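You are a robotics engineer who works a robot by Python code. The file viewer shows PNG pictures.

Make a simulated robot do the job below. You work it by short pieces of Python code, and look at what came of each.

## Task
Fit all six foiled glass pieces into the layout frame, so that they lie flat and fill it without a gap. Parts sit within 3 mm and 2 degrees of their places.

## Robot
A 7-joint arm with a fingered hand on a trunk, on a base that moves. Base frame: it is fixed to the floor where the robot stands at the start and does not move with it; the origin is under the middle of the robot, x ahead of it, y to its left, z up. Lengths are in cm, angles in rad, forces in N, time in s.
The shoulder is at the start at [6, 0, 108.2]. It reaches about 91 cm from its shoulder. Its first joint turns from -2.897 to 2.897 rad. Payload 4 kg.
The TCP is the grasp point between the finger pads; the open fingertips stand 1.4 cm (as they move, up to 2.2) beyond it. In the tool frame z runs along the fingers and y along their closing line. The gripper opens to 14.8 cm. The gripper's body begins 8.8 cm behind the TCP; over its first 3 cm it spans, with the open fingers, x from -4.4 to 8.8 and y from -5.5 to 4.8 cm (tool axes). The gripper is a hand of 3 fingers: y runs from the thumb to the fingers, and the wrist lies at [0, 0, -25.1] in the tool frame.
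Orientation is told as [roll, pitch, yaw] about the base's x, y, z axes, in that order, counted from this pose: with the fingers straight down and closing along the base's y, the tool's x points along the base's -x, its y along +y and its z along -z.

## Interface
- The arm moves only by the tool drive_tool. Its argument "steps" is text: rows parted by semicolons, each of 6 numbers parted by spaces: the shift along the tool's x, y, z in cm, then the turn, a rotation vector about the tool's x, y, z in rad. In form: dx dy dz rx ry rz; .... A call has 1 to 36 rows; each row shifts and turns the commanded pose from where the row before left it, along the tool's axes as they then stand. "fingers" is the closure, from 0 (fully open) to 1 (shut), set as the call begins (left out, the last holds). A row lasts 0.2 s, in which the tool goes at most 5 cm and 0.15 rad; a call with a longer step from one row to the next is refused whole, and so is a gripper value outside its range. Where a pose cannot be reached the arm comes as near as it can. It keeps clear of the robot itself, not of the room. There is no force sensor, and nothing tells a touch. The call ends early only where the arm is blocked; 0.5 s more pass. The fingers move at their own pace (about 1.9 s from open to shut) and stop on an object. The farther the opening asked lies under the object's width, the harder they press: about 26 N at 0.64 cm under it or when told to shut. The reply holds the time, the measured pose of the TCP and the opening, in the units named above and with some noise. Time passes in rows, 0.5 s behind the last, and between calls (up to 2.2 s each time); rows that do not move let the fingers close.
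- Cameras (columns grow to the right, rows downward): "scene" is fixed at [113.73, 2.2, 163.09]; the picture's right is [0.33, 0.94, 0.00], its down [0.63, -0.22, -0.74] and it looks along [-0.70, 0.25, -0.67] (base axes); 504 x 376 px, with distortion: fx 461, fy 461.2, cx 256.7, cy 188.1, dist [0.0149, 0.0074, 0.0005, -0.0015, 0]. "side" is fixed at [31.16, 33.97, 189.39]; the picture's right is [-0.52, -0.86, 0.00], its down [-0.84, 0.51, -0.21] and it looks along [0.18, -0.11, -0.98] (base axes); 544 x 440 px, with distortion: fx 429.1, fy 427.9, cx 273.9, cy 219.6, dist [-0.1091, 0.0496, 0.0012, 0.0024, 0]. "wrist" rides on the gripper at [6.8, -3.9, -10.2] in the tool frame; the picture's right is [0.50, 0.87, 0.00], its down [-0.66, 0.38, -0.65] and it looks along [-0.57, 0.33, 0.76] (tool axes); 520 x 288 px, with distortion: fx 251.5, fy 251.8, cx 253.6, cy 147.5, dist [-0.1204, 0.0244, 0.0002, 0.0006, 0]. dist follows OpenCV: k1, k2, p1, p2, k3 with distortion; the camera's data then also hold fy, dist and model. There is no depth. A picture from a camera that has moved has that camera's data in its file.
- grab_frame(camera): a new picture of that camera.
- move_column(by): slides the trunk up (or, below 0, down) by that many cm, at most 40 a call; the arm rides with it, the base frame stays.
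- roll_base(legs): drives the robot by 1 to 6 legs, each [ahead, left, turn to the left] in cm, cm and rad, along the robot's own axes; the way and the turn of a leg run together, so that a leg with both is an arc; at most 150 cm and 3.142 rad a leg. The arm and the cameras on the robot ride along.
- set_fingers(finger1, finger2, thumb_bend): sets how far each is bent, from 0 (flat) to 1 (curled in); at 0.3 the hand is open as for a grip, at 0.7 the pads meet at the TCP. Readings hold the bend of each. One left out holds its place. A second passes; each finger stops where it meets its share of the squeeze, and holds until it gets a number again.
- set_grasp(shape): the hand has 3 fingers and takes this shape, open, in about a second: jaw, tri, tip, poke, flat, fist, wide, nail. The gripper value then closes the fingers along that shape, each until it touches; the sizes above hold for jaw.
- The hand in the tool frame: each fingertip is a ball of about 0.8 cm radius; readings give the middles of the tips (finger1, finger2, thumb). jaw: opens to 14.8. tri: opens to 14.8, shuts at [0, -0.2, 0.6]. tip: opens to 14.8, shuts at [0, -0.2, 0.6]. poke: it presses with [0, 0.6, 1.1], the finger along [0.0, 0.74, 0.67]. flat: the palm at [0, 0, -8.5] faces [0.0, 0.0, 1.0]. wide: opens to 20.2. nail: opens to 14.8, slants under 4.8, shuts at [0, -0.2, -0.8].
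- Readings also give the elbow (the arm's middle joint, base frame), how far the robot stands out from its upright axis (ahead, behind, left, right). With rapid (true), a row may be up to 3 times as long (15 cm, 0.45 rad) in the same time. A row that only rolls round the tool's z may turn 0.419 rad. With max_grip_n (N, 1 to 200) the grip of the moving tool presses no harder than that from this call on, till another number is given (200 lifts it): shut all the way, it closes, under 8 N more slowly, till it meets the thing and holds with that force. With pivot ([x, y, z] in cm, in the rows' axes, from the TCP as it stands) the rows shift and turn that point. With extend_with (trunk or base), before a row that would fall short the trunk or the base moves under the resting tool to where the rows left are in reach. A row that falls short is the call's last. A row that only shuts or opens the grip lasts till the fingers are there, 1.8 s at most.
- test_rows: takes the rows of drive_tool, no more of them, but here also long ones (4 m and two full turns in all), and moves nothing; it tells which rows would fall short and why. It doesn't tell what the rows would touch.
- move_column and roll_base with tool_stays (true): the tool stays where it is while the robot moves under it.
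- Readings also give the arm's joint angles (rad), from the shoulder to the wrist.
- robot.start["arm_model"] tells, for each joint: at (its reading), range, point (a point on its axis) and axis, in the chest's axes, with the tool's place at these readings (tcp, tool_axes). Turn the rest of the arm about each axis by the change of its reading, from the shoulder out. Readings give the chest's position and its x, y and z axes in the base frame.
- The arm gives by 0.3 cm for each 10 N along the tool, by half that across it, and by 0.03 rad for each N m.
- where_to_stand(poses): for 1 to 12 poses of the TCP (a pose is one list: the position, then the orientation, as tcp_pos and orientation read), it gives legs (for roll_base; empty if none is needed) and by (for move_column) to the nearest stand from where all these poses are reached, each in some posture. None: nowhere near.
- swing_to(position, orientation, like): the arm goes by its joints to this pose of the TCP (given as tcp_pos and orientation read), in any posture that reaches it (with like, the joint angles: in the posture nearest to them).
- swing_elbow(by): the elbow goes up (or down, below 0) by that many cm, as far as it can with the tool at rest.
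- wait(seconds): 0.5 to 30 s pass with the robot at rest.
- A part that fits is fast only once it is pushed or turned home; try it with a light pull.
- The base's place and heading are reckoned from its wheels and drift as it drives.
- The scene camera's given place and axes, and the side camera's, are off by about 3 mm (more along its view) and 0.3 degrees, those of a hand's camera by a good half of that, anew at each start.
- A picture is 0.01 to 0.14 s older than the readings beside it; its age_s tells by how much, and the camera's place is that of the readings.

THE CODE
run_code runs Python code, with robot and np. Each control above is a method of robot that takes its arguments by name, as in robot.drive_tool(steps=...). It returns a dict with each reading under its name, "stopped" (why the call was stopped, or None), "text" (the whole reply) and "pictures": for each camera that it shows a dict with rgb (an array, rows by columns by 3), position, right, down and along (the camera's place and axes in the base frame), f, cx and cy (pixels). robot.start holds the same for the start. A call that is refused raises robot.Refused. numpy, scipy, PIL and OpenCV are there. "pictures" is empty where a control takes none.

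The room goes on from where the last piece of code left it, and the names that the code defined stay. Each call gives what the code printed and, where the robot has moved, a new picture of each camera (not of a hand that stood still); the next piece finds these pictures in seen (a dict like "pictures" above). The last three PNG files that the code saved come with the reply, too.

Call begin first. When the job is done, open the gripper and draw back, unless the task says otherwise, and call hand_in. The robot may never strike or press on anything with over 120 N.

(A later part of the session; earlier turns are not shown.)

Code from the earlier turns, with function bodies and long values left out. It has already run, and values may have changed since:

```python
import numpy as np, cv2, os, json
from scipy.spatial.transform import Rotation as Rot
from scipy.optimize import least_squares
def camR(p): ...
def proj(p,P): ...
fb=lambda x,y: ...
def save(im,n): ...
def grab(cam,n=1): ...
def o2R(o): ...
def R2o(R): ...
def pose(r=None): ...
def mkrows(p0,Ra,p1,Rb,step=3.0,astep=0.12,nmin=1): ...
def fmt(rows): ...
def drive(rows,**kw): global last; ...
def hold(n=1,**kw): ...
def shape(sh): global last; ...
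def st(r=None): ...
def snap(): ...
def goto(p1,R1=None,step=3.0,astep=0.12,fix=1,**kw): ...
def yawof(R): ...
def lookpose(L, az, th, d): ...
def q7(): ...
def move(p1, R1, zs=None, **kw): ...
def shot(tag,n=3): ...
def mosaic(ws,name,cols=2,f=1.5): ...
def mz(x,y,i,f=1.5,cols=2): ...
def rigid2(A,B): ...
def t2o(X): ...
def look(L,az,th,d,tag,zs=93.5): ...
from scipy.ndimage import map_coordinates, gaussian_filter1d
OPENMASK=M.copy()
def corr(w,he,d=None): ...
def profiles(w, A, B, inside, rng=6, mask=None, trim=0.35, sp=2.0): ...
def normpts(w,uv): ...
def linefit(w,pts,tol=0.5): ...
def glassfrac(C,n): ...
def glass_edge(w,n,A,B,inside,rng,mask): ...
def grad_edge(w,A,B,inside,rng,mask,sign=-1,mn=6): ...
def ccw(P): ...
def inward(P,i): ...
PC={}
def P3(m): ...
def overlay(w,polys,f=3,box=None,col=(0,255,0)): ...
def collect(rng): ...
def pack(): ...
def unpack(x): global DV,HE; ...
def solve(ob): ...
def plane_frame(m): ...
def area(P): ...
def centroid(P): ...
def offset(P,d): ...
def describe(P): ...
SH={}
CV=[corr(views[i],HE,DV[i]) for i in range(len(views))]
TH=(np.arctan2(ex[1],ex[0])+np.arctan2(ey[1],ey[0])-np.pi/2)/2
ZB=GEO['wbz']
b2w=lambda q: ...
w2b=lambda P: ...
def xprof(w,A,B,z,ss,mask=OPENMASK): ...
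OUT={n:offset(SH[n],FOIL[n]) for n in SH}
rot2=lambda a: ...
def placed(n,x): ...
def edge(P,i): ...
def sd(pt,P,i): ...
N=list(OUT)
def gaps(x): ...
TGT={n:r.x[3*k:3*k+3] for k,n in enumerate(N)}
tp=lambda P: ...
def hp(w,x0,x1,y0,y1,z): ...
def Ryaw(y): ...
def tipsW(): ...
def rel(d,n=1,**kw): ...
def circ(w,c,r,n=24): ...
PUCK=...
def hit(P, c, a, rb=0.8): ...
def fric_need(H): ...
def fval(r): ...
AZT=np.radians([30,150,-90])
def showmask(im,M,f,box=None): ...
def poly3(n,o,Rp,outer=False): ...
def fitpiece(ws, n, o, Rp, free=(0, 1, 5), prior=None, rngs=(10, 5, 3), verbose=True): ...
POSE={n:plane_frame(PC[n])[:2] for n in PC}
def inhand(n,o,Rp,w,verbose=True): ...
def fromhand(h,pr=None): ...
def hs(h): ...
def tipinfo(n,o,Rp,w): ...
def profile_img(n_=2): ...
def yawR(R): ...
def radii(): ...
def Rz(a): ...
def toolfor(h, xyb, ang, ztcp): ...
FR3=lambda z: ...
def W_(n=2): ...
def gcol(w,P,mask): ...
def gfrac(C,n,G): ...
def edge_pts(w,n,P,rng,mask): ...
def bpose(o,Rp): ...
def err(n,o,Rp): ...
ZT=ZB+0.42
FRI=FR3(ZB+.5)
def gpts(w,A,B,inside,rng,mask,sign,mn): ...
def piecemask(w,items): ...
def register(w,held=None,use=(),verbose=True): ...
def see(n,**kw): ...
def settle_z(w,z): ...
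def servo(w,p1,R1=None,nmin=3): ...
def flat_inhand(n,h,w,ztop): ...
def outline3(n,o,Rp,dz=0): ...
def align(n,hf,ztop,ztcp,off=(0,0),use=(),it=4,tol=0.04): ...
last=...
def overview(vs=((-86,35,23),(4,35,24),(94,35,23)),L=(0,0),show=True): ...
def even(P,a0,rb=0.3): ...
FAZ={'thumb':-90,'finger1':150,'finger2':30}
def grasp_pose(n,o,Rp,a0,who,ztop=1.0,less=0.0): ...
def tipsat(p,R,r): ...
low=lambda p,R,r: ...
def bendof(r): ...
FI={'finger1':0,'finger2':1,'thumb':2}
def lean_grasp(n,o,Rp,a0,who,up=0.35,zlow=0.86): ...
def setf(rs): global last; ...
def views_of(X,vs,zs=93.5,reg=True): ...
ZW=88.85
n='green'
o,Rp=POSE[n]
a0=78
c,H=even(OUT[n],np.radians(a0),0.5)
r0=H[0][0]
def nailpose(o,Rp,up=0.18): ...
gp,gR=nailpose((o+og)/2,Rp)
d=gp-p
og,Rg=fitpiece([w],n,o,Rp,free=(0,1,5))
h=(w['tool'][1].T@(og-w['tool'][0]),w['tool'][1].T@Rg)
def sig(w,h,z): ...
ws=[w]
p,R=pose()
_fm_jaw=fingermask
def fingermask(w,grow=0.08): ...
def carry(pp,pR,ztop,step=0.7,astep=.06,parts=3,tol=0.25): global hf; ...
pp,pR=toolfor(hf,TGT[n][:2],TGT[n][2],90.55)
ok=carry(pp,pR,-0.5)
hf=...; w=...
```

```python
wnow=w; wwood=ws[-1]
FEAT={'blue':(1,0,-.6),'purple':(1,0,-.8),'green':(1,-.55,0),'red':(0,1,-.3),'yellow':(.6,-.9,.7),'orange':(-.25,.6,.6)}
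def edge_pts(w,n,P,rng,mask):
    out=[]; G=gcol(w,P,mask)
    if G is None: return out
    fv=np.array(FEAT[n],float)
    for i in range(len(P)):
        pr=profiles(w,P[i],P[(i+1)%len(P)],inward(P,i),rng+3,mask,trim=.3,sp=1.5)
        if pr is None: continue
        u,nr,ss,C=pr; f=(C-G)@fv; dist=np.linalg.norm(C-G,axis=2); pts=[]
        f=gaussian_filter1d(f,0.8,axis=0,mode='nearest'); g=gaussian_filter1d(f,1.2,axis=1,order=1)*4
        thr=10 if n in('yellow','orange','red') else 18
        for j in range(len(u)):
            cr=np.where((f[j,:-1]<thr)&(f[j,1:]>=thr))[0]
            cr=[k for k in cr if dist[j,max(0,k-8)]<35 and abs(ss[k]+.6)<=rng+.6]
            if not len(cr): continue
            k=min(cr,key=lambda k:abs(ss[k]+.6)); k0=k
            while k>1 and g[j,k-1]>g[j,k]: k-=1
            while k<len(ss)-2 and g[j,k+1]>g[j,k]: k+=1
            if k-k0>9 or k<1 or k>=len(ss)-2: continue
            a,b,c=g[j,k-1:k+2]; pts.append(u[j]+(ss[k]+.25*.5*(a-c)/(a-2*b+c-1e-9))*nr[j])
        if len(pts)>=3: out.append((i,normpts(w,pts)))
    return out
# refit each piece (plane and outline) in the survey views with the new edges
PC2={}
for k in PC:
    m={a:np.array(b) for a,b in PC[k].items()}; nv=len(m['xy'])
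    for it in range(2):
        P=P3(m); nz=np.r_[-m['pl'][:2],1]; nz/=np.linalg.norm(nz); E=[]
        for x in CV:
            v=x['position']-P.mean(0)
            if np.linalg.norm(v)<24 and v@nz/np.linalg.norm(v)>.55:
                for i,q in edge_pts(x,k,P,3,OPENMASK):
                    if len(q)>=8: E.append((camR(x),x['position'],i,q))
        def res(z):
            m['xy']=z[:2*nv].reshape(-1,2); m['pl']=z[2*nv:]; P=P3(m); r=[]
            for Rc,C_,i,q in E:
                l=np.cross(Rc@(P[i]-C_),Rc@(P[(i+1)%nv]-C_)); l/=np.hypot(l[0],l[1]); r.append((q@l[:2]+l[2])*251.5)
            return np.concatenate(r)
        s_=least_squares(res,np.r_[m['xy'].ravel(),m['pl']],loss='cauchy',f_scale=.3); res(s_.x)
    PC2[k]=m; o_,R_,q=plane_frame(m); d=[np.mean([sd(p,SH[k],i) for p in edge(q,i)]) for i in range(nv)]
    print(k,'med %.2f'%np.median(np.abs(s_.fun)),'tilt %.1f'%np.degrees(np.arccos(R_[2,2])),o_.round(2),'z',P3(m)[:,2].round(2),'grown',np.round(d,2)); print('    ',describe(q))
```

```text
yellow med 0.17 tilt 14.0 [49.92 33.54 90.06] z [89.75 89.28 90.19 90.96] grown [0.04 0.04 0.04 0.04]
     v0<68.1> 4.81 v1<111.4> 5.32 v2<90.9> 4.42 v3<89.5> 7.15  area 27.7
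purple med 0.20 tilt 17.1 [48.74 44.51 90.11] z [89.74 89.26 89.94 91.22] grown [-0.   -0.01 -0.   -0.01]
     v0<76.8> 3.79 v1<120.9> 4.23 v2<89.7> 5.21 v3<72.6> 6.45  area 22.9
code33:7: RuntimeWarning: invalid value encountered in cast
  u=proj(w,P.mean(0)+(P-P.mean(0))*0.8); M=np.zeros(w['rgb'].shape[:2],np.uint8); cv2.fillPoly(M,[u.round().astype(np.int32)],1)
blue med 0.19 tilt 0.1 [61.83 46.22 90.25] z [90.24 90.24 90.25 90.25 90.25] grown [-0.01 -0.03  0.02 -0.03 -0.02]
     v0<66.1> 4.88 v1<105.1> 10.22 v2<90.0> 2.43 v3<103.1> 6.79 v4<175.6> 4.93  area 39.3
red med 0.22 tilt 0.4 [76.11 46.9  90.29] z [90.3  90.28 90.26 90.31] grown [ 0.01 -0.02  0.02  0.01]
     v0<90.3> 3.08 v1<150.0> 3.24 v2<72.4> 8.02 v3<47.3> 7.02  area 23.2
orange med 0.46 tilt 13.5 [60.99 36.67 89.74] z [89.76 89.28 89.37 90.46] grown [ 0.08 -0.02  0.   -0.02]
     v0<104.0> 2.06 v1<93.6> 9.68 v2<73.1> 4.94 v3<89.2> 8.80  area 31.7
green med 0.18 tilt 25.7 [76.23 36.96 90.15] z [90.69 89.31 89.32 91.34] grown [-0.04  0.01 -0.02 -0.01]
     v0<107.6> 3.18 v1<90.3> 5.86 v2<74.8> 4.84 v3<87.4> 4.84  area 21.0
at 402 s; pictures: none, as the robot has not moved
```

```python
def sil_pts(w,P,nz,i,t,rng,mask):
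    A,B=edge(P,i); iw=inward(P,i); vis=(w['position']-A)@(-iw)>0
    dz=-nz*t*vis
    pr=profiles(w,A+dz,B+dz,iw,rng+4,mask,trim=.45,sp=1.5)
    if pr is None: return None
    u,nr,ss,C=pr; k=np.median(C[:,-4:,1]/np.maximum(C[:,-4:,0],1),1); ok=k>0.74
    f=k[:,None]*C[...,0]-C[...,1]; g=-gaussian_filter1d(gaussian_filter1d(f,.8,axis=0,mode='nearest'),1.5,axis=1,order=1)*4; pts=[]
    sel=np.abs(ss)<=rng
    for j in np.where(ok)[0]:
        kk=np.argmax(np.where(sel,g[j],-9))
        if g[j,kk]<4 or not(sel[kk-1] and sel[kk+1]): continue
        a,b,c=g[j,kk-1:kk+2]; pts.append(u[j]+(ss[kk]+.125*(a-c)/(a-2*b+c-1e-9))*nr[j])
    return (vis,normpts(w,pts)) if len(pts)>=4 else None
def lineres(Rc,C_,A,B,q):
    l=np.cross(Rc@(A-C_),Rc@(B-C_)); l/=np.hypot(l[0],l[1]); return (q@l[:2]+l[2])*251.5
for k in ('red','blue','green','purple','yellow'):
    o_,R_,q=plane_frame(PC2[k]); nz=R_[:,2]; x=np.array([.16,.35])
    PP=lambda f:o_+np.c_[offset(q,f),np.zeros(len(q))]@R_.T
    for it in range(2):
        E=[]
        for v in CV:
            d=v['position']-o_
            if np.linalg.norm(d)<22 and d@nz/np.linalg.norm(d)>.5:
                for i in range(len(q)):
                    r=sil_pts(v,PP(x[0]),nz,i,x[1],2.5,OPENMASK)
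                    if r: E.append((camR(v),v['position'],i,*r))
        def res(x):
            P=PP(x[0]); return np.concatenate([lineres(Rc,C_,*edge(P-nz*x[1]*vis,i),e) for Rc,C_,i,vis,e in E])
        s_=least_squares(res,x,loss='cauchy',f_scale=.3); x=s_.x
    print(k,'foil, thickness',x.round(3),'med %.2f'%np.median(np.abs(s_.fun)))
m={a:np.array(b) for a,b in PC['orange'].items()}; m['xy']=offset(m['xy'],.1); tt=.3
for it in range(3):
    P=P3(m); nz=np.r_[-m['pl'][:2],1]; nz/=np.linalg.norm(nz); E=[]
    for v in CV:
        d=v['position']-P.mean(0)
        if np.linalg.norm(d)<24 and d@nz/np.linalg.norm(d)>.45:
            for i in range(4):
                r=sil_pts(v,P,nz,i,tt,3,OPENMASK)
                if r: E.append((camR(v),v['position'],i,*r))
    def res(z):
        m['xy']=z[:8].reshape(-1,2); m['pl']=z[8:11]; P=P3(m)
        return np.concatenate([lineres(Rc,C_,*edge(P-nz*z[11]*vis,i),e) for Rc,C_,i,vis,e in E])
    s_=least_squares(res,np.r_[m['xy'].ravel(),m['pl'],tt],loss='cauchy',f_scale=.3); res(s_.x); tt=s_.x[11]
oo,Ro,qo=plane_frame(m); print('orange t %.2f med %.2f tilt %.1f'%(tt,np.median(np.abs(s_.fun)),np.degrees(np.arccos(Ro[2,2]))),P3(m).round(2).tolist()); print(describe(qo)); print(describe(OUT['orange']))
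```

```text
red foil, thickness [0.097 0.505] med 0.50
blue foil, thickness [0.238 0.211] med 0.24
green foil, thickness [0.263 0.231] med 0.39
purple foil, thickness [0.249 0.184] med 0.34
yellow foil, thickness [0.226 0.32 ] med 0.39
orange t 0.31 med 0.23 tilt 19.2 [[66.12, 36.95, 90.0], [65.86, 39.15, 89.23], [56.12, 37.97, 89.18], [58.24, 33.59, 90.79]]
v0<107.1> 2.35 v1<90.0> 9.80 v2<72.1> 5.13 v3<90.9> 8.60  area 33.6
v0<106.2> 2.35 v1<90.9> 9.87 v2<73.5> 5.17 v3<89.4> 8.83  area 34.4
at 402 s; pictures: none, as the robot has not moved
```

```python
SHold=dict(SH); OUTold=dict(OUT); TGTold=dict(TGT)
for k in PC2:
    if k=='orange': continue
    o_,R_,q=plane_frame(PC2[k]); SH[k]=q; OUT[k]=offset(q,.14 if k=='yellow' else .165)
    if k in('red','yellow','purple'): POSE[k]=(o_,R_ if k!='red' else np.eye(3))
OUT['orange']=offset(qo,.02); SH['orange']=offset(qo,-.14); POSE['orange']=(oo,Ro)
x0=np.concatenate([TGT[k] for k in N])
def placed(n,x): return OUT[n]@rot2(x[2]).T+x[:2]
r=least_squares(lambda x:np.r_[gaps(x)[0]-x[-2],gaps(x)[1]-x[-1],0.3*(x[-2]-x[-1])],np.r_[x0,.1,.1])
print(r.x[-2:],[g.round(2) for g in gaps(r.x)])
TGT={k:r.x[3*i:3*i+3] for i,k in enumerate(N)}
for k in N: print(k,(TGT[k]-TGTold[k])[:2].round(2),np.degrees(TGT[k][2]-TGTold[k][2]).round(2))
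n='green'
def fitpiece(ws,n,o,Rp,free=(0,1,5),prior=None,rngs=(8,4,2.5),verbose=True,bw=3):
    free=list(free); o0,R0_=o.copy(),Rp.copy(); x=np.zeros(len(free)+1)
    masks=[fingermask(w) if 'tips' in w else None for w in ws]
    def ps(x):
        y=np.zeros(6); y[free]=x[:-1]; return o0+y[:3],Rot.from_rotvec(y[3:]).as_matrix()@R0_
    for rng in rngs:
        P=poly3(n,*ps(x)); E=[(w,camR(w),edge_pts(w,n,P,rng,m)) for w,m in zip(ws,masks)]
        fs=.4 if rng<6 else 2
        def res(x):
            P=poly3(n,*ps(x)); r=[np.zeros(1)]
            for w,Rc,es in E:
                Q=(P-w['position'])@Rc.T
                for i,q in es:
                    l=np.cross(Q[i],Q[(i+1)%len(P)]); l/=np.hypot(l[0],l[1]); l*=np.sign(l@Q.mean(0))
                    d=(q@l[:2]+l[2])*w['f']+x[-1]; r.append(np.sign(d)*fs*np.sqrt(np.log1p((d/fs)**2))/.2/np.sqrt(max(len(q),12)/2))
            pri=np.array([1,1,1,.2,.2,.2] if prior is None else prior)[free]
            return np.concatenate(r+[x[:-1]/pri,[x[-1]*bw]])
        s_=least_squares(res,x,x_scale=np.r_[np.array([.1,.1,.1,.02,.02,.02])[free],.3]); x=s_.x
    if verbose: print(n,'fit',x.round(3),'chi2 %.1f'%(2*s_.cost),'pts',[[(i,len(q)) for i,q in es] for _,_,es in E])
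    return ps(x)
h0=(np.array([.22,-.5,-.5]),np.diag([1,-1,-1.])@Rz(np.radians(13.9)))
tiles=[]
for x in (ws[0],wwood,wnow):
    p,R=x['tool']; a=fitpiece([x],n,*fromhand(h0,(p,R))); b=fitpiece([x],n,*fromhand(h0,(p,R)),free=range(6),prior=[.5,.5,.15,.05,.05,.1])
    print(hs((R.T@(a[0]-p),R.T@a[1])),'|',hs((R.T@(b[0]-p),R.T@b[1])))
    tiles.append(overlay(x,[poly3(n,*a)],5,(195,50,305,175)))
save(np.hstack(tiles),'a.png')
```

```text
[0.20782149 0.09807362] [array([0.22, 0.21, 0.2 , 0.22, 0.18, 0.19, 0.2 , 0.2 , 0.22, 0.22, 0.18,
       0.18, 0.25, 0.21, 0.22, 0.21, 0.2 , 0.19, 0.21, 0.22, 0.22, 0.21]), array([0.11, 0.11, 0.11, 0.1 , 0.08, 0.09, 0.09, 0.11, 0.08, 0.11, 0.07,
       0.08, 0.1 , 0.11])]
yellow [ 0.01 -0.05] -0.57
purple [-0.04 -0.05] -0.1
blue [-0.07  0.04] -0.05
red [ 0.04 -0.07] -0.0
orange [ 0.03 -0.  ] 0.05
green [0.   0.06] 0.37
green fit [-0.157 -0.011 -0.022  0.296] chi2 40.6 pts [[(0, 50), (1, 46), (2, 26), (3, 32)]]
green fit [-0.115 -0.098  0.071 -0.043 -0.039 -0.021  0.079] chi2 10.6 pts [[(0, 51), (1, 44), (2, 40), (3, 30)]]
in hand: [ 0.23 -0.34 -0.5 ] tilt/turn [12.6  0.  -0.1] | in hand: [ 0.32 -0.38 -0.56] tilt/turn [12.5 -2.9  1.4]
green fit [-0.162  0.015 -0.025  0.57 ] chi2 12.0 pts [[(0, 48), (1, 43), (3, 32)]]
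green fit [-0.098 -0.118  0.073 -0.057 -0.04  -0.028  0.114] chi2 11.8 pts [[(0, 51), (1, 43), (2, 41), (3, 32)]]
in hand: [ 0.2  -0.34 -0.5 ] tilt/turn [12.5 -0.   0. ] | in hand: [ 0.34 -0.4  -0.57] tilt/turn [12.3 -3.7  1.4]
green fit [ 0.214  0.16  -0.036  0.597] chi2 14.3 pts [[(0, 50), (1, 38), (3, 13)]]
green fit [-0.042  0.13   0.103 -0.043  0.124 -0.046  0.07 ] chi2 12.3 pts [[(0, 52), (1, 40), (2, 25), (3, 13)]]
in hand: [ 0.05 -0.29 -0.5 ] tilt/turn [11.8 -0.   0. ] | in hand: [ 0.29 -0.38 -0.6 ] tilt/turn [11.1 -7.   2.7]
at 402 s; pictures: a.png
```

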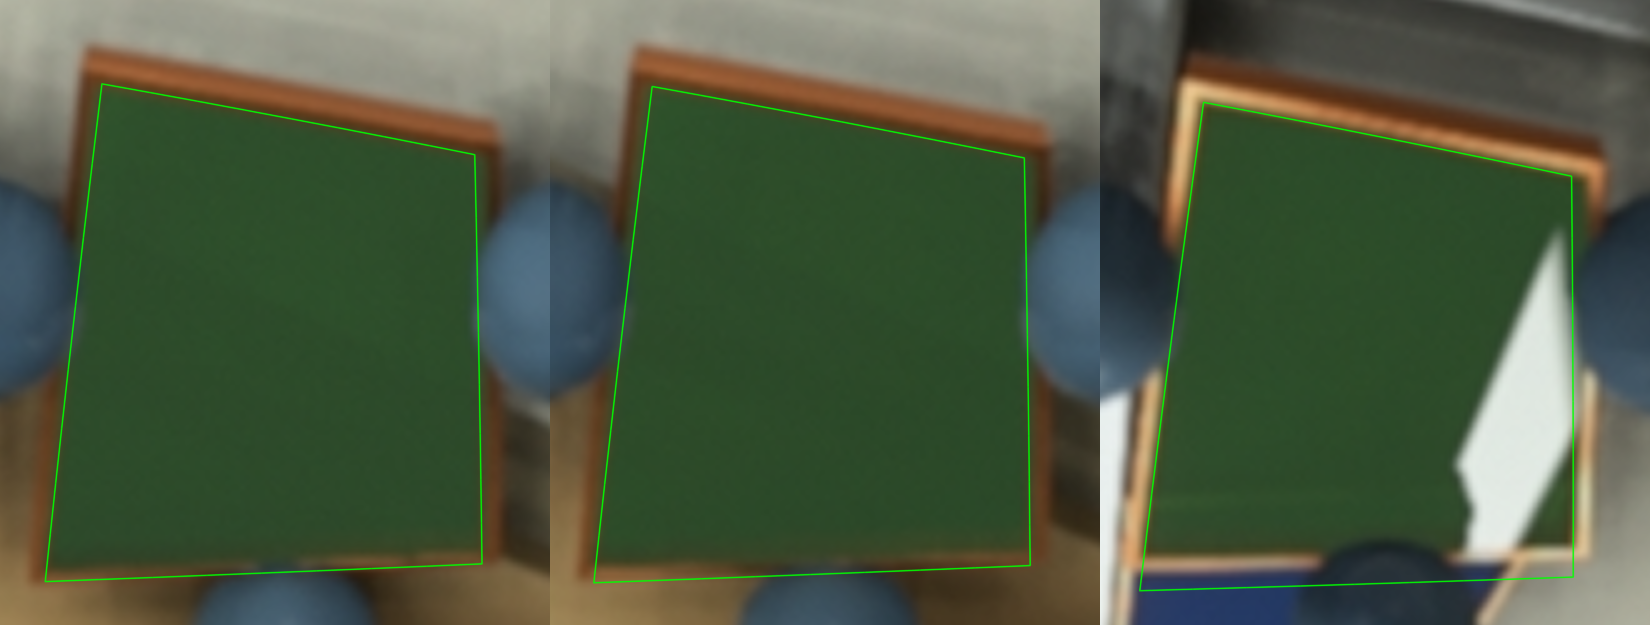

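```python
def inhand6(n,h,w,prior=(.4,.4,.08,.04,.04,.1)):
    p,R=w['tool']; b=fitpiece([w],n,*fromhand(h,(p,R)),free=range(6),prior=prior,verbose=False,rngs=(5,3,2.5)); return R.T@(b[0]-p),R.T@b[1]
def yawR(R): return np.arctan2(R[1,0]-R[0,1],R[0,0]+R[1,1])
def align6(n,h,ztcp,off=(0,0),use=(),it=4,tol=0.04,refit=True):
    off=np.array(off,float); hk=h
    for k in range(it+1):
        w=W_()
        if refit: hk=inhand6(n,h,w)
        w=register(w,held=(n,fromhand(hk,w['tool'])),use=use,verbose=False)
        e=err(n,*fromhand(hk,w['tool'])); e[:2]-=off; p,R=w['tool']
        print('  align err',e.round(2),'z %.2f'%p[2],'tilt',np.degrees(R2o(R)[:2]).round(2),hs(hk))
        if k==it or (np.abs(e[:2]).max()<tol and abs(e[2])<0.3 and abs(p[2]-ztcp)<0.08): break
        pp,pR=toolfor(hk,TGT[n][:2]+off,TGT[n][2],ztcp)
        d=pp-p; m=np.linalg.norm(d[:2]); d[:2]*=max(0.5,1-0.1/max(m,1e-6))
        if abs(d[2])<0.15: d[2]*=.5
        rv=Rot.from_matrix(pR@R.T).as_rotvec(); rv[:2]*=.4
        servo(w,p+d,Rot.from_rotvec(rv).as_matrix()@R)
    return hk,w
wb_=register(wnow,verbose=False); POSE['blue']=(np.r_[b2w(TGTold['blue'][:2]+[0.0,-.04]),ZT],Rz(TGTold['blue'][2]+TH))
h=(np.array([.31,-.39,-.58]),np.diag([1,-1,-1.])@Rot.from_euler('ZYX',np.radians([11.6,-5,2])).as_matrix())
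h,w=align6(n,h,90.05,off=(-0.03,-0.02))
def ghost(n,h,w,dz=0):
    o_,R_=fromhand(h,w['tool']); P=outline3(n,o_,R_); P[:,2]=ZB+.5; return P
save(overlay(w,[poly3(n,*fromhand(h,w['tool'])),FRI,ghost(n,h,w)],4,(120,10,400,260)),'a.png')
print((outline3(n,*fromhand(h,w['tool']))[:,2]-ZB).round(2))
```

```text
align err [ 0.33  0.1  -1.09] z 90.46 tilt [-0.05 -0.1 ] in hand: [ 0.3  -0.39 -0.61] tilt/turn [11.1 -7.1  2.7]
  align err [ 0.03  0.09 -0.29] z 89.96 tilt [-0.13 -0.25] in hand: [ 0.29 -0.39 -0.61] tilt/turn [11.1 -7.1  2.8]
  align err [0.04 0.09 0.26] z 90.00 tilt [-0.1   0.28] in hand: [ 0.29 -0.39 -0.6 ] tilt/turn [11.1 -7.1  2.8]
  align err [-0.03 -0.   -0.06] z 90.01 tilt [-0.13 -0.05] in hand: [ 0.3  -0.39 -0.6 ] tilt/turn [11.1 -7.4  2.6]
[1.75 1.87 1.04 1.05]
at 405 s; pictures: scene, wrist, side, a.png
```

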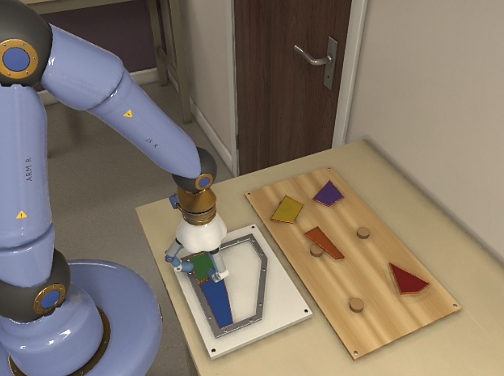

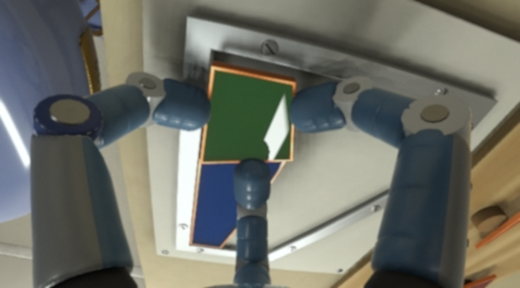

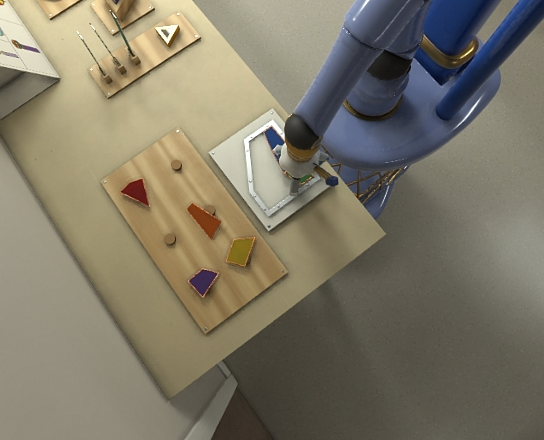

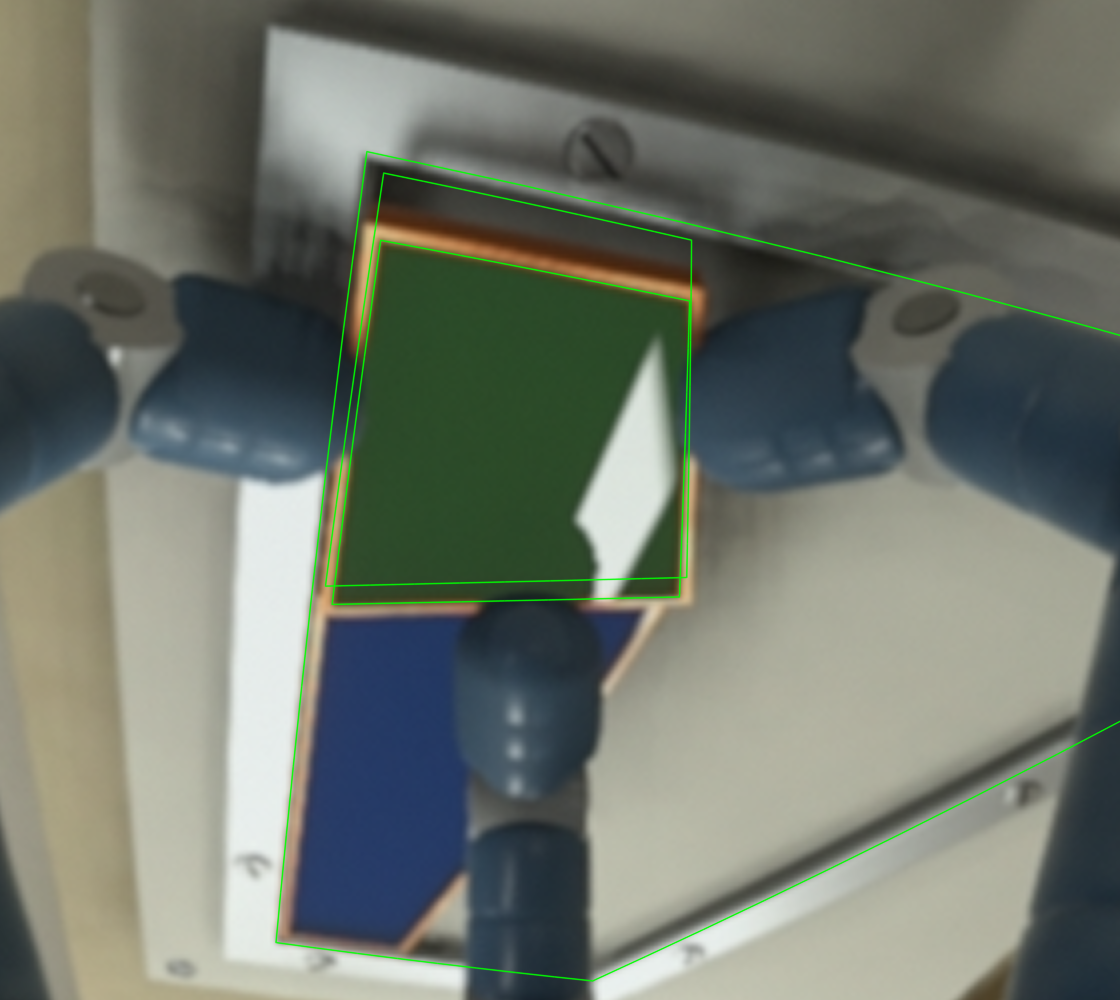

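```python
before=fromhand(h,w['tool'])
hold(6,fingers=fval(3.32),max_grip_n=10); st(); wa=W_()
rel([0,0,2.5],5); shape('jaw'); hold(2,fingers=0); rel([0,0,4],2)
POSE[n]=(np.r_[before[0][:2],ZT],Rz(yawR(before[1]))); PLACED=['blue','green']
ws=overview(vs=((4,35,23),(-86,35,23),(94,35,23)))
save(cv2.resize(wa['rgb'][10:260,120:400],None,fx=3,fy=3,interpolation=cv2.INTER_CUBIC),'b.png')
save(np.vstack([cv2.resize(x['rgb'][10:200,100:420],None,fx=4,fy=4,interpolation=cv2.INTER_CUBIC) for x in ws[1:]]),'a.png')
```

```text
t 407.5 pos [58.67, 11.65, 90.0] ori [-0.002, 0.0, -0.232] w 5.01 bend [0.6, 0.6, 0.49] tips [[2.95, 1.64, -0.75], [-2.76, 1.61, -0.69], [-0.06, -3.3, -0.55]] stop None
reg [-0.04 -0.11 -0.01] [-0.0004 -0.001  -0.0001] [('wb0', 72), ('wb1', 64), ('wb2', 69)] +9 frame
reg [-0.11 -0.03  0.02] [ 0.0005 -0.0005 -0.0005] [('wb0', 70), ('wb1', 58), ('wb2', 59), ('wb3', 60)] +10 frame
reg [-0.    0.08 -0.04] [ 0.0004 -0.0003  0.0001] [('wb0', 80), ('wb1', 60), ('wb2', 69), ('wb3', 57)] +9 frame
blue err [ 0.07 -0.09 -0.21] flat fit [ 0.08 -0.09 -0.18] corner heights [0.43 0.37 0.44 0.47 0.45]
green err [-0.03  0.02 -0.52] flat fit [-0.03  0.02 -0.52] corner heights [0.39 0.36 0.42 0.46]
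at 422 s; pictures: scene, wrist, side, b.png, a.png
```

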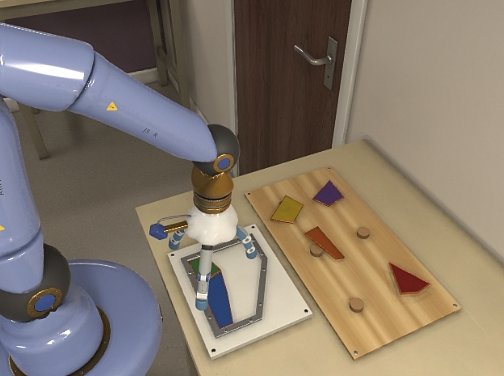

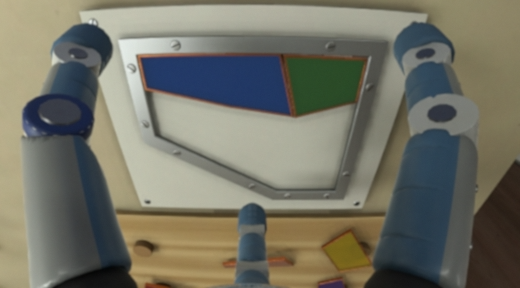

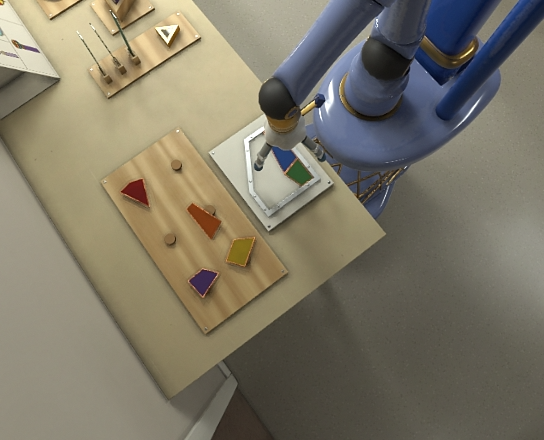

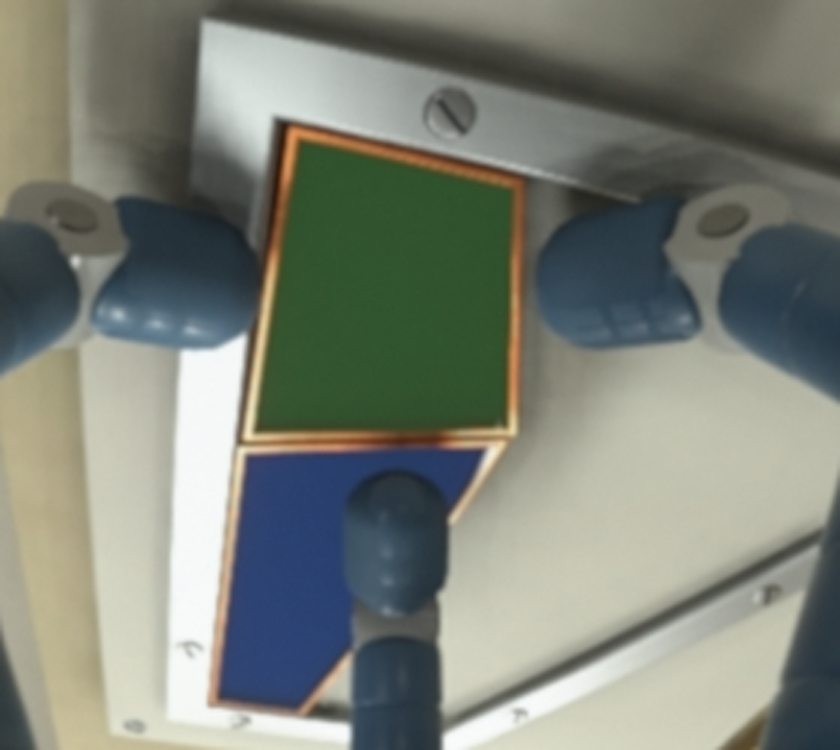

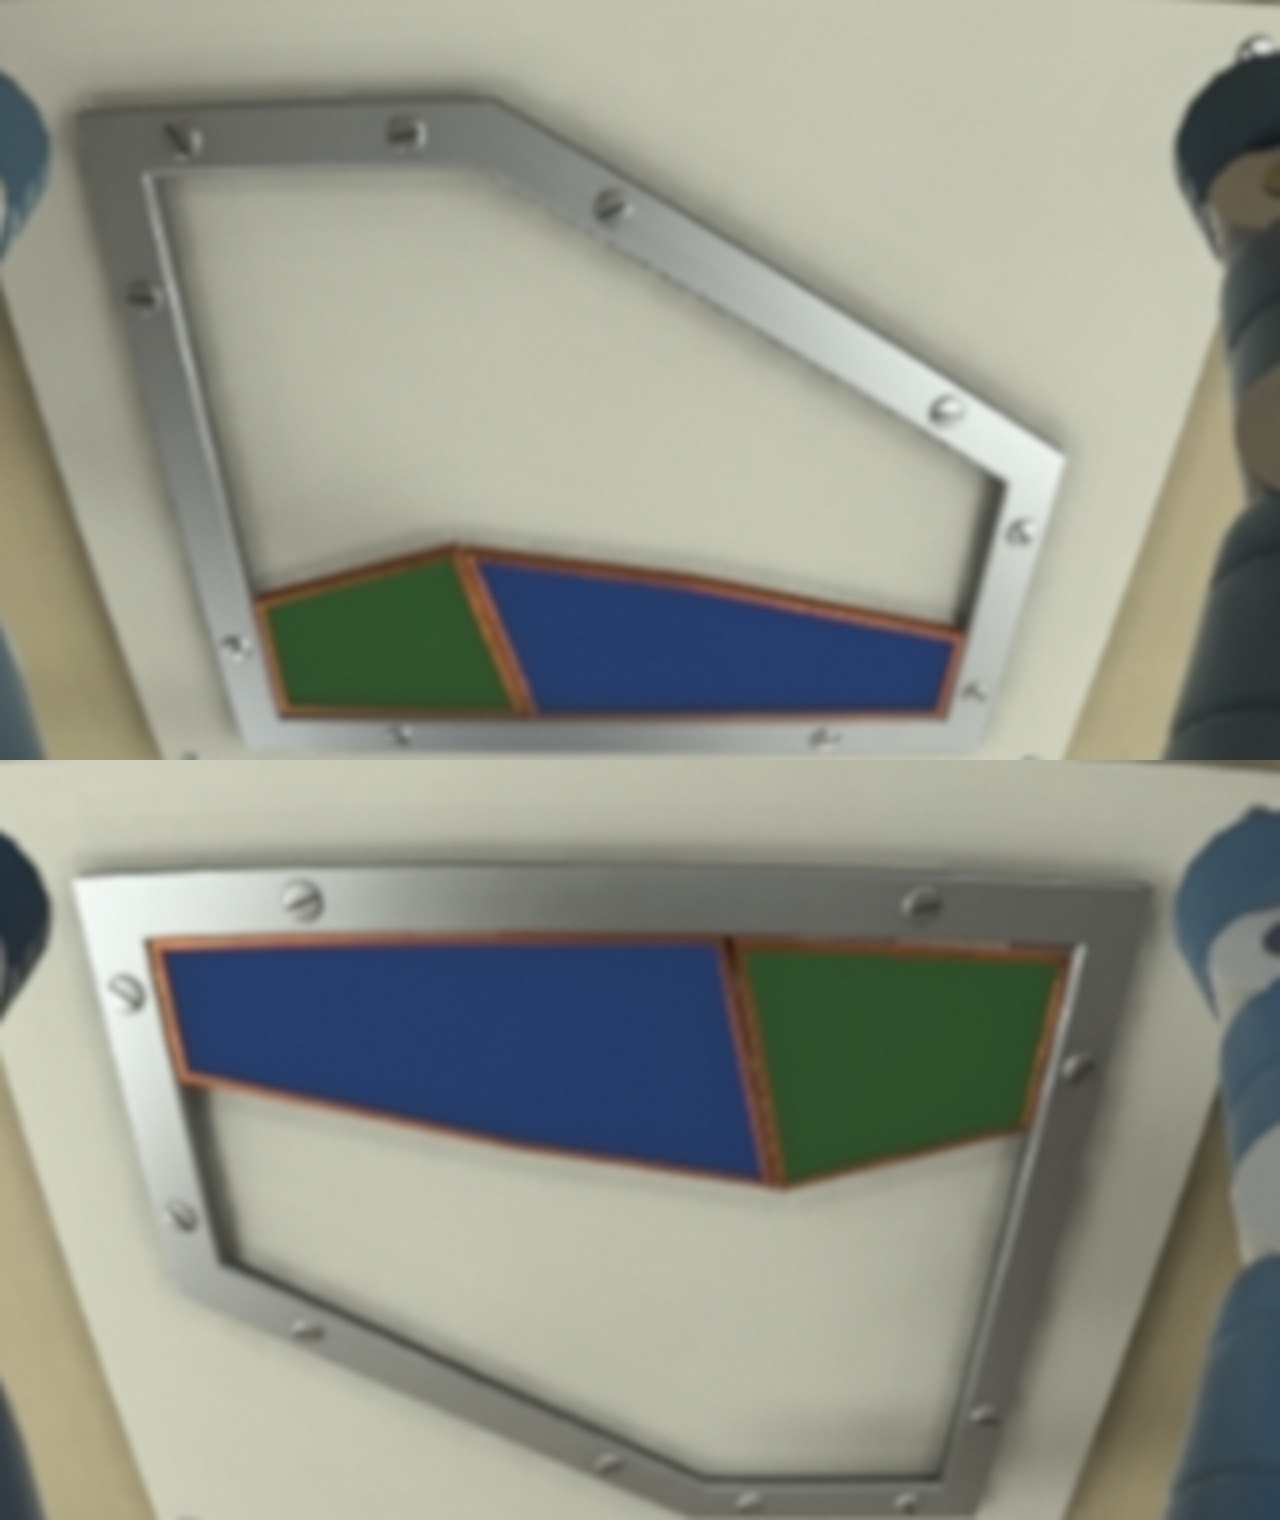

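```python
_fit_inner=fitpiece
def fit_sil(ws,n,o,Rp,free=(0,1,5),prior=None,rngs=(7,4,2.5),verbose=True,bw=3,skip=()):
    free=list(free); o0,R0_=o.copy(),Rp.copy(); x=np.zeros(len(free)+1); t=0.33
    masks=[fingermask(w) if 'tips' in w else None for w in ws]; q2=np.c_[offset(OUT[n],-.02),np.zeros(len(OUT[n]))]
    def ps(x):
        y=np.zeros(6); y[free]=x[:-1]; return o0+y[:3],Rot.from_rotvec(y[3:]).as_matrix()@R0_
    for rng in rngs:
        o_,R_=ps(x); P=o_+q2@R_.T; E=[]
        for w,m in zip(ws,masks):
            for i in range(len(P)):
                r=None if i in skip else sil_pts(w,P,R_[:,2],i,t,rng,m)
                if r: E.append((camR(w),w['position'],i,*r))
        fs=.4 if rng<6 else 2
        def res(x):
            o_,R_=ps(x); P=o_+q2@R_.T; r=[np.zeros(1)]
            for Rc,C_,i,vis,q in E:
                Q=(P-R_[:,2]*t*vis-C_)@Rc.T; l=np.cross(Q[i],Q[(i+1)%len(P)]); l/=np.hypot(l[0],l[1]); l*=np.sign(l@Q.mean(0))
                d=(q@l[:2]+l[2])*251.5+x[-1]; r.append(np.sign(d)*fs*np.sqrt(np.log1p((d/fs)**2))/.2/np.sqrt(max(len(q),12)/2))
            pri=np.array([1,1,1,.2,.2,.2] if prior is None else prior)[free]
            return np.concatenate(r+[x[:-1]/pri,[x[-1]*bw]])
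        s_=least_squares(res,x,x_scale=np.r_[np.array([.1,.1,.1,.02,.02,.02])[free],.3]); x=s_.x
    if verbose: print(n,'sil fit',x.round(3),'chi2 %.1f'%(2*s_.cost),[(i,len(q)) for *_,i,v,q in E])
    return ps(x)
USESIL={'orange'}
def fitpiece(ws,n,*a,**k): return (fit_sil if n in USESIL else _fit_inner)(ws,n,*a,**k)
ZP=ZW+1.0
def lean_grasp(n,o,Rp,a0,who,up=0.1,zlow=0.74,rb=0.5,tipz=-0.8):
    c,H=even(OUT[n],np.radians(a0),rb); r0=H[0][0]; T=[]
    for k in range(3):
        a=np.radians(a0+120*k); t=o+Rp@np.r_[c+r0*np.array([np.cos(a),np.sin(a)]),up]
        dp=np.linalg.norm(t[:2]-PUCK[n]); zmin=ZW+zlow
        if dp<2.2: zmin=max(zmin,ZP+0.06+np.sqrt(max(.75**2-(max(dp-1.25,0)*.8)**2,0)))
        if t[2]<zmin: t=t+Rp[:,2]*(zmin-t[2])/Rp[2,2]
        T.append(t)
    T=np.array(T); nz=np.cross(T[1]-T[0],T[2]-T[0]); nz/=np.linalg.norm(nz)
    ax=np.cross(Rp[:,2],nz); R=Rot.from_rotvec(ax).as_matrix()@Rp@Ryaw(np.radians(a0-FAZ[who]))
    print('  a',a0,'ups',((T-o)@Rp[:,2]).round(2),'z',(T[:,2]-ZW).round(2),'puck',np.linalg.norm(T[:,:2]-PUCK[n],axis=1).round(1),'hand tilt %.1f r0 %.2f'%(np.degrees(np.arccos(nz[2])),r0),[(h[1],round(float(h[2]),1),int(h[3])) for h in H],c.round(1))
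    return T.mean(0)+nz*tipz,R,r0
n='orange'; o,Rp=POSE[n]
for a0 in (60,65,70,75,80,85): gp,gR,r0=lean_grasp(n,o,Rp,a0,'finger2')
a0=78; gp,gR,r0=lean_grasp(n,o,Rp,a0,'finger2')
move(gp+[0,0,8],gR); shape('nail'); hold(6,fingers=fval(3.25),max_grip_n=10); hold(2)
goto(gp+[0,0,2.5],gR,step=1.2); st(); print(last['joint angles'])
w=W_(); og,Rg=fitpiece([w],n,o,Rp,free=(0,1))
save(overlay(w,[outline3(n,og,Rg)],3),'a.png')
```

```text
a 60 ups [0.59 0.1  0.1 ] z [0.74 0.92 1.97] puck [5.1 6.4 1.6] hand tilt 14.8 r0 3.00 [(1, 4.8, -36), (2, 1.5, -24), (3, 2.5, 5)] [-1.8 -0.2]
  a 65 ups [0.59 0.1  0.1 ] z [0.74 1.04 1.95] puck [5.1 6.1 1.3] hand tilt 14.2 r0 2.94 [(1, 4.6, -31), (2, 1.8, -19), (3, 2.8, 10)] [-1.7 -0.3]
  a 70 ups [0.59 0.1  0.1 ] z [0.74 1.15 1.92] puck [5.1 5.9 1. ] hand tilt 13.8 r0 2.89 [(1, 4.4, -26), (2, 2.2, -14), (3, 3.1, 15)] [-1.6 -0.4]
  a 75 ups [0.59 0.1  0.1 ] z [0.74 1.26 1.9 ] puck [5.2 5.7 0.8] hand tilt 13.4 r0 2.87 [(1, 4.2, -21), (2, 2.5, -9), (3, 3.3, 20)] [-1.6 -0.5]
  a 80 ups [0.6 0.1 0.1] z [0.74 1.37 1.87] puck [5.2 5.5 0.6] hand tilt 13.1 r0 2.87 [(1, 4.0, -16), (2, 2.3, -4), (3, 3.6, 25)] [-1.5 -0.6]
  a 85 ups [0.6 0.1 0.1] z [0.74 1.48 1.85] puck [5.3 5.3 0.4] hand tilt 12.9 r0 2.89 [(1, 3.9, -11), (2, 1.9, 0), (3, 3.9, 30)] [-1.4 -0.6]
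  a 78 ups [0.59 0.1  0.1 ] z [0.74 1.33 1.88] puck [5.2 5.6 0.6] hand tilt 13.2 r0 2.87 [(1, 4.1, -18), (2, 2.4, -6), (3, 3.5, 23)] [-1.5 -0.5]
t 431.5 pos [59.43, 36.01, 91.84] ori [-0.199, 0.117, 0.832] w 4.92 bend [0.6, 0.6, 0.49] tips [[2.79, 1.59, -0.81], [-2.82, 1.56, -0.79], [-0.04, -3.29, -0.88]] stop None
[-0.274, 0.859, -0.351, 1.223, 0.218, 1.326, -0.846]
orange sil fit [ 0.124 -0.095  0.344] chi2 8.2 [(0, 19), (1, 80), (2, 27), (3, 36)]
at 432 s; pictures: scene, wrist, side, a.png
```

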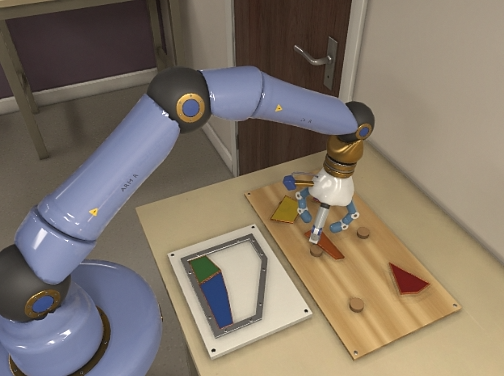

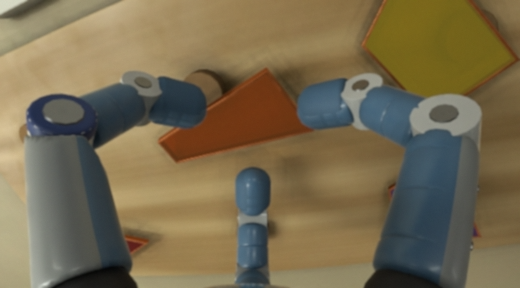

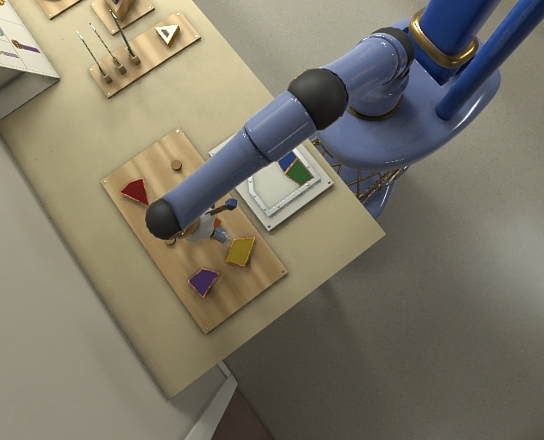

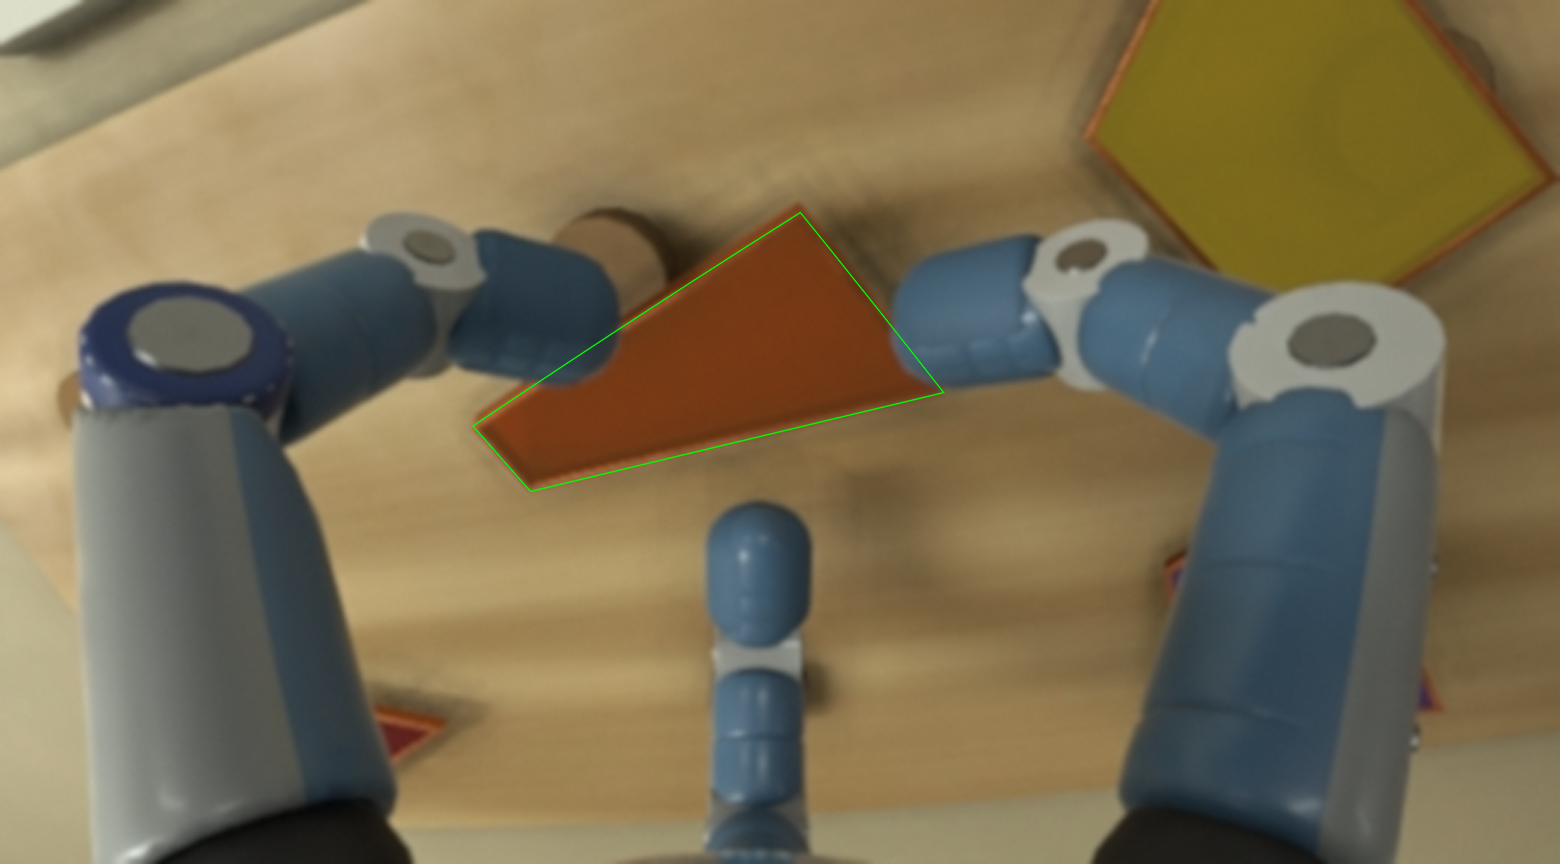

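```python
def nail_down(n,o,Rp,a0,who,shift=0.22,press=0.05,**kw):
    i=FI[who]; dl=np.array([np.cos(AZT[i]),np.sin(AZT[i]),0])
    def tgt(o,Rp):
        gp,gR,r0=lean_grasp(n,o,Rp,a0,who,**kw); return gp-gR@dl*shift-[0,0,press],gR
    w=W_(); og,Rg=fitpiece([w],n,o,Rp,free=(0,1)); gp,gR=tgt(og,Rg)
    servo(w,gp-gR[:,2]*0.7,gR); w=W_(); og,Rg=fitpiece([w],n,og,Rg,free=(0,1)); gp,gR=tgt(og,Rg)
    p,R=w['tool']; print('above by',(R.T@(p-gp)).round(2),tipinfo(n,og,Rg,w))
    servo(w,gp,R,4); w=W_(); og,Rg=fitpiece([w],n,og,Rg,free=(0,1,5)); p,R=w['tool']
    print(tipinfo(n,og,Rg,w),'z',((p+w['tips']@R.T)[:,2]-ZW).round(2),(tipsW()[:,2]-ZW).round(2)); st()
    return og,Rg,w
og,Rg,w=nail_down(n,o,Rp,a0,'finger2'); ws=[w]
hold(10,fingers=1.0,max_grip_n=5); hold(2); st(); w=W_(); ws.append(w); og,Rg=fitpiece([w],n,og,Rg,free=(0,1,5)); print(radii(),tipinfo(n,og,Rg,w))
h=(w['tool'][1].T@(og-w['tool'][0]),w['tool'][1].T@Rg); print(hs(h))
rel([0,0,0.5],3); st(); w=W_(); ws.append(w); h2=inhand6(n,h,w); print(radii(),hs(h2))
mosaic([x['rgb'][40:240,110:370] for x in ws],'a.png',2,3)
```

```text
orange sil fit [ 0.126 -0.097  0.292] chi2 7.8 [(0, 19), (1, 80), (2, 27), (3, 36)]
  a 78 ups [0.59 0.1  0.1 ] z [0.74 1.33 1.88] puck [5.1 5.4 0.5] hand tilt 13.2 r0 2.87 [(1, 4.1, -18), (2, 2.4, -6), (3, 3.5, 23)] [-1.5 -0.5]
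orange sil fit [-0.145  0.117  0.352] chi2 12.1 [(0, 20), (1, 80), (2, 28), (3, 44)]
  a 78 ups [0.59 0.1  0.1 ] z [0.74 1.33 1.88] puck [5.2 5.6 0.7] hand tilt 13.2 r0 2.87 [(1, 4.1, -18), (2, 2.4, -6), (3, 3.5, 23)] [-1.5 -0.5]
above by [ 0.08  0.01 -0.67] e2 out 1.09 up 0.67 | e1 out 0.50 up 1.20 | e3 out 1.11 up 0.76
orange sil fit [0.103 0.012 0.004 0.455] chi2 10.9 [(0, 21), (1, 66), (2, 31), (3, 49)]
e2 out 0.95 up 0.07 | e1 out 0.53 up 0.70 | e3 out 1.06 up 0.15 z [1.4  0.83 2.09] [1.35 0.77 2.03]
t 433.5 pos [59.61, 36.03, 89.39] ori [-0.197, 0.117, 0.839] w 4.93 bend [0.6, 0.61, 0.48] tips [[2.79, 1.59, -0.81], [-2.74, 1.57, -0.88], [-0.04, -3.29, -0.88]] stop None
t 436.6 pos [59.61, 36.0, 89.34] ori [-0.199, 0.117, 0.839] w 4.19 bend [0.64, 0.63, 0.51] tips [[2.4, 1.37, -0.81], [-2.53, 1.41, -0.89], [-0.07, -3.0, -0.82]] stop None
orange sil fit [ 0.23  -0.116 -0.029  0.31 ] chi2 23.8 [(0, 21), (1, 65), (2, 23), (3, 45)]
[2.76 2.9  3.  ] e2 out 0.68 up 0.04 | e1 out 0.38 up 0.66 | e3 out 0.60 up 0.10
in hand: [-1.63 -0.91 -0.44] tilt/turn [130.1   1.8  -6.6]
t 437.7 pos [59.48, 35.95, 89.72] ori [-0.199, 0.119, 0.839] w 4.18 bend [0.64, 0.63, 0.51] tips [[2.4, 1.37, -0.81], [-2.5, 1.38, -0.77], [-0.07, -3.0, -0.82]] stop None
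[2.76 2.86 3.  ] in hand: [-1.59 -0.93 -0.49] tilt/turn [129.6   1.3  -6.8]
at 438 s; pictures: scene, wrist, side, a.png
```

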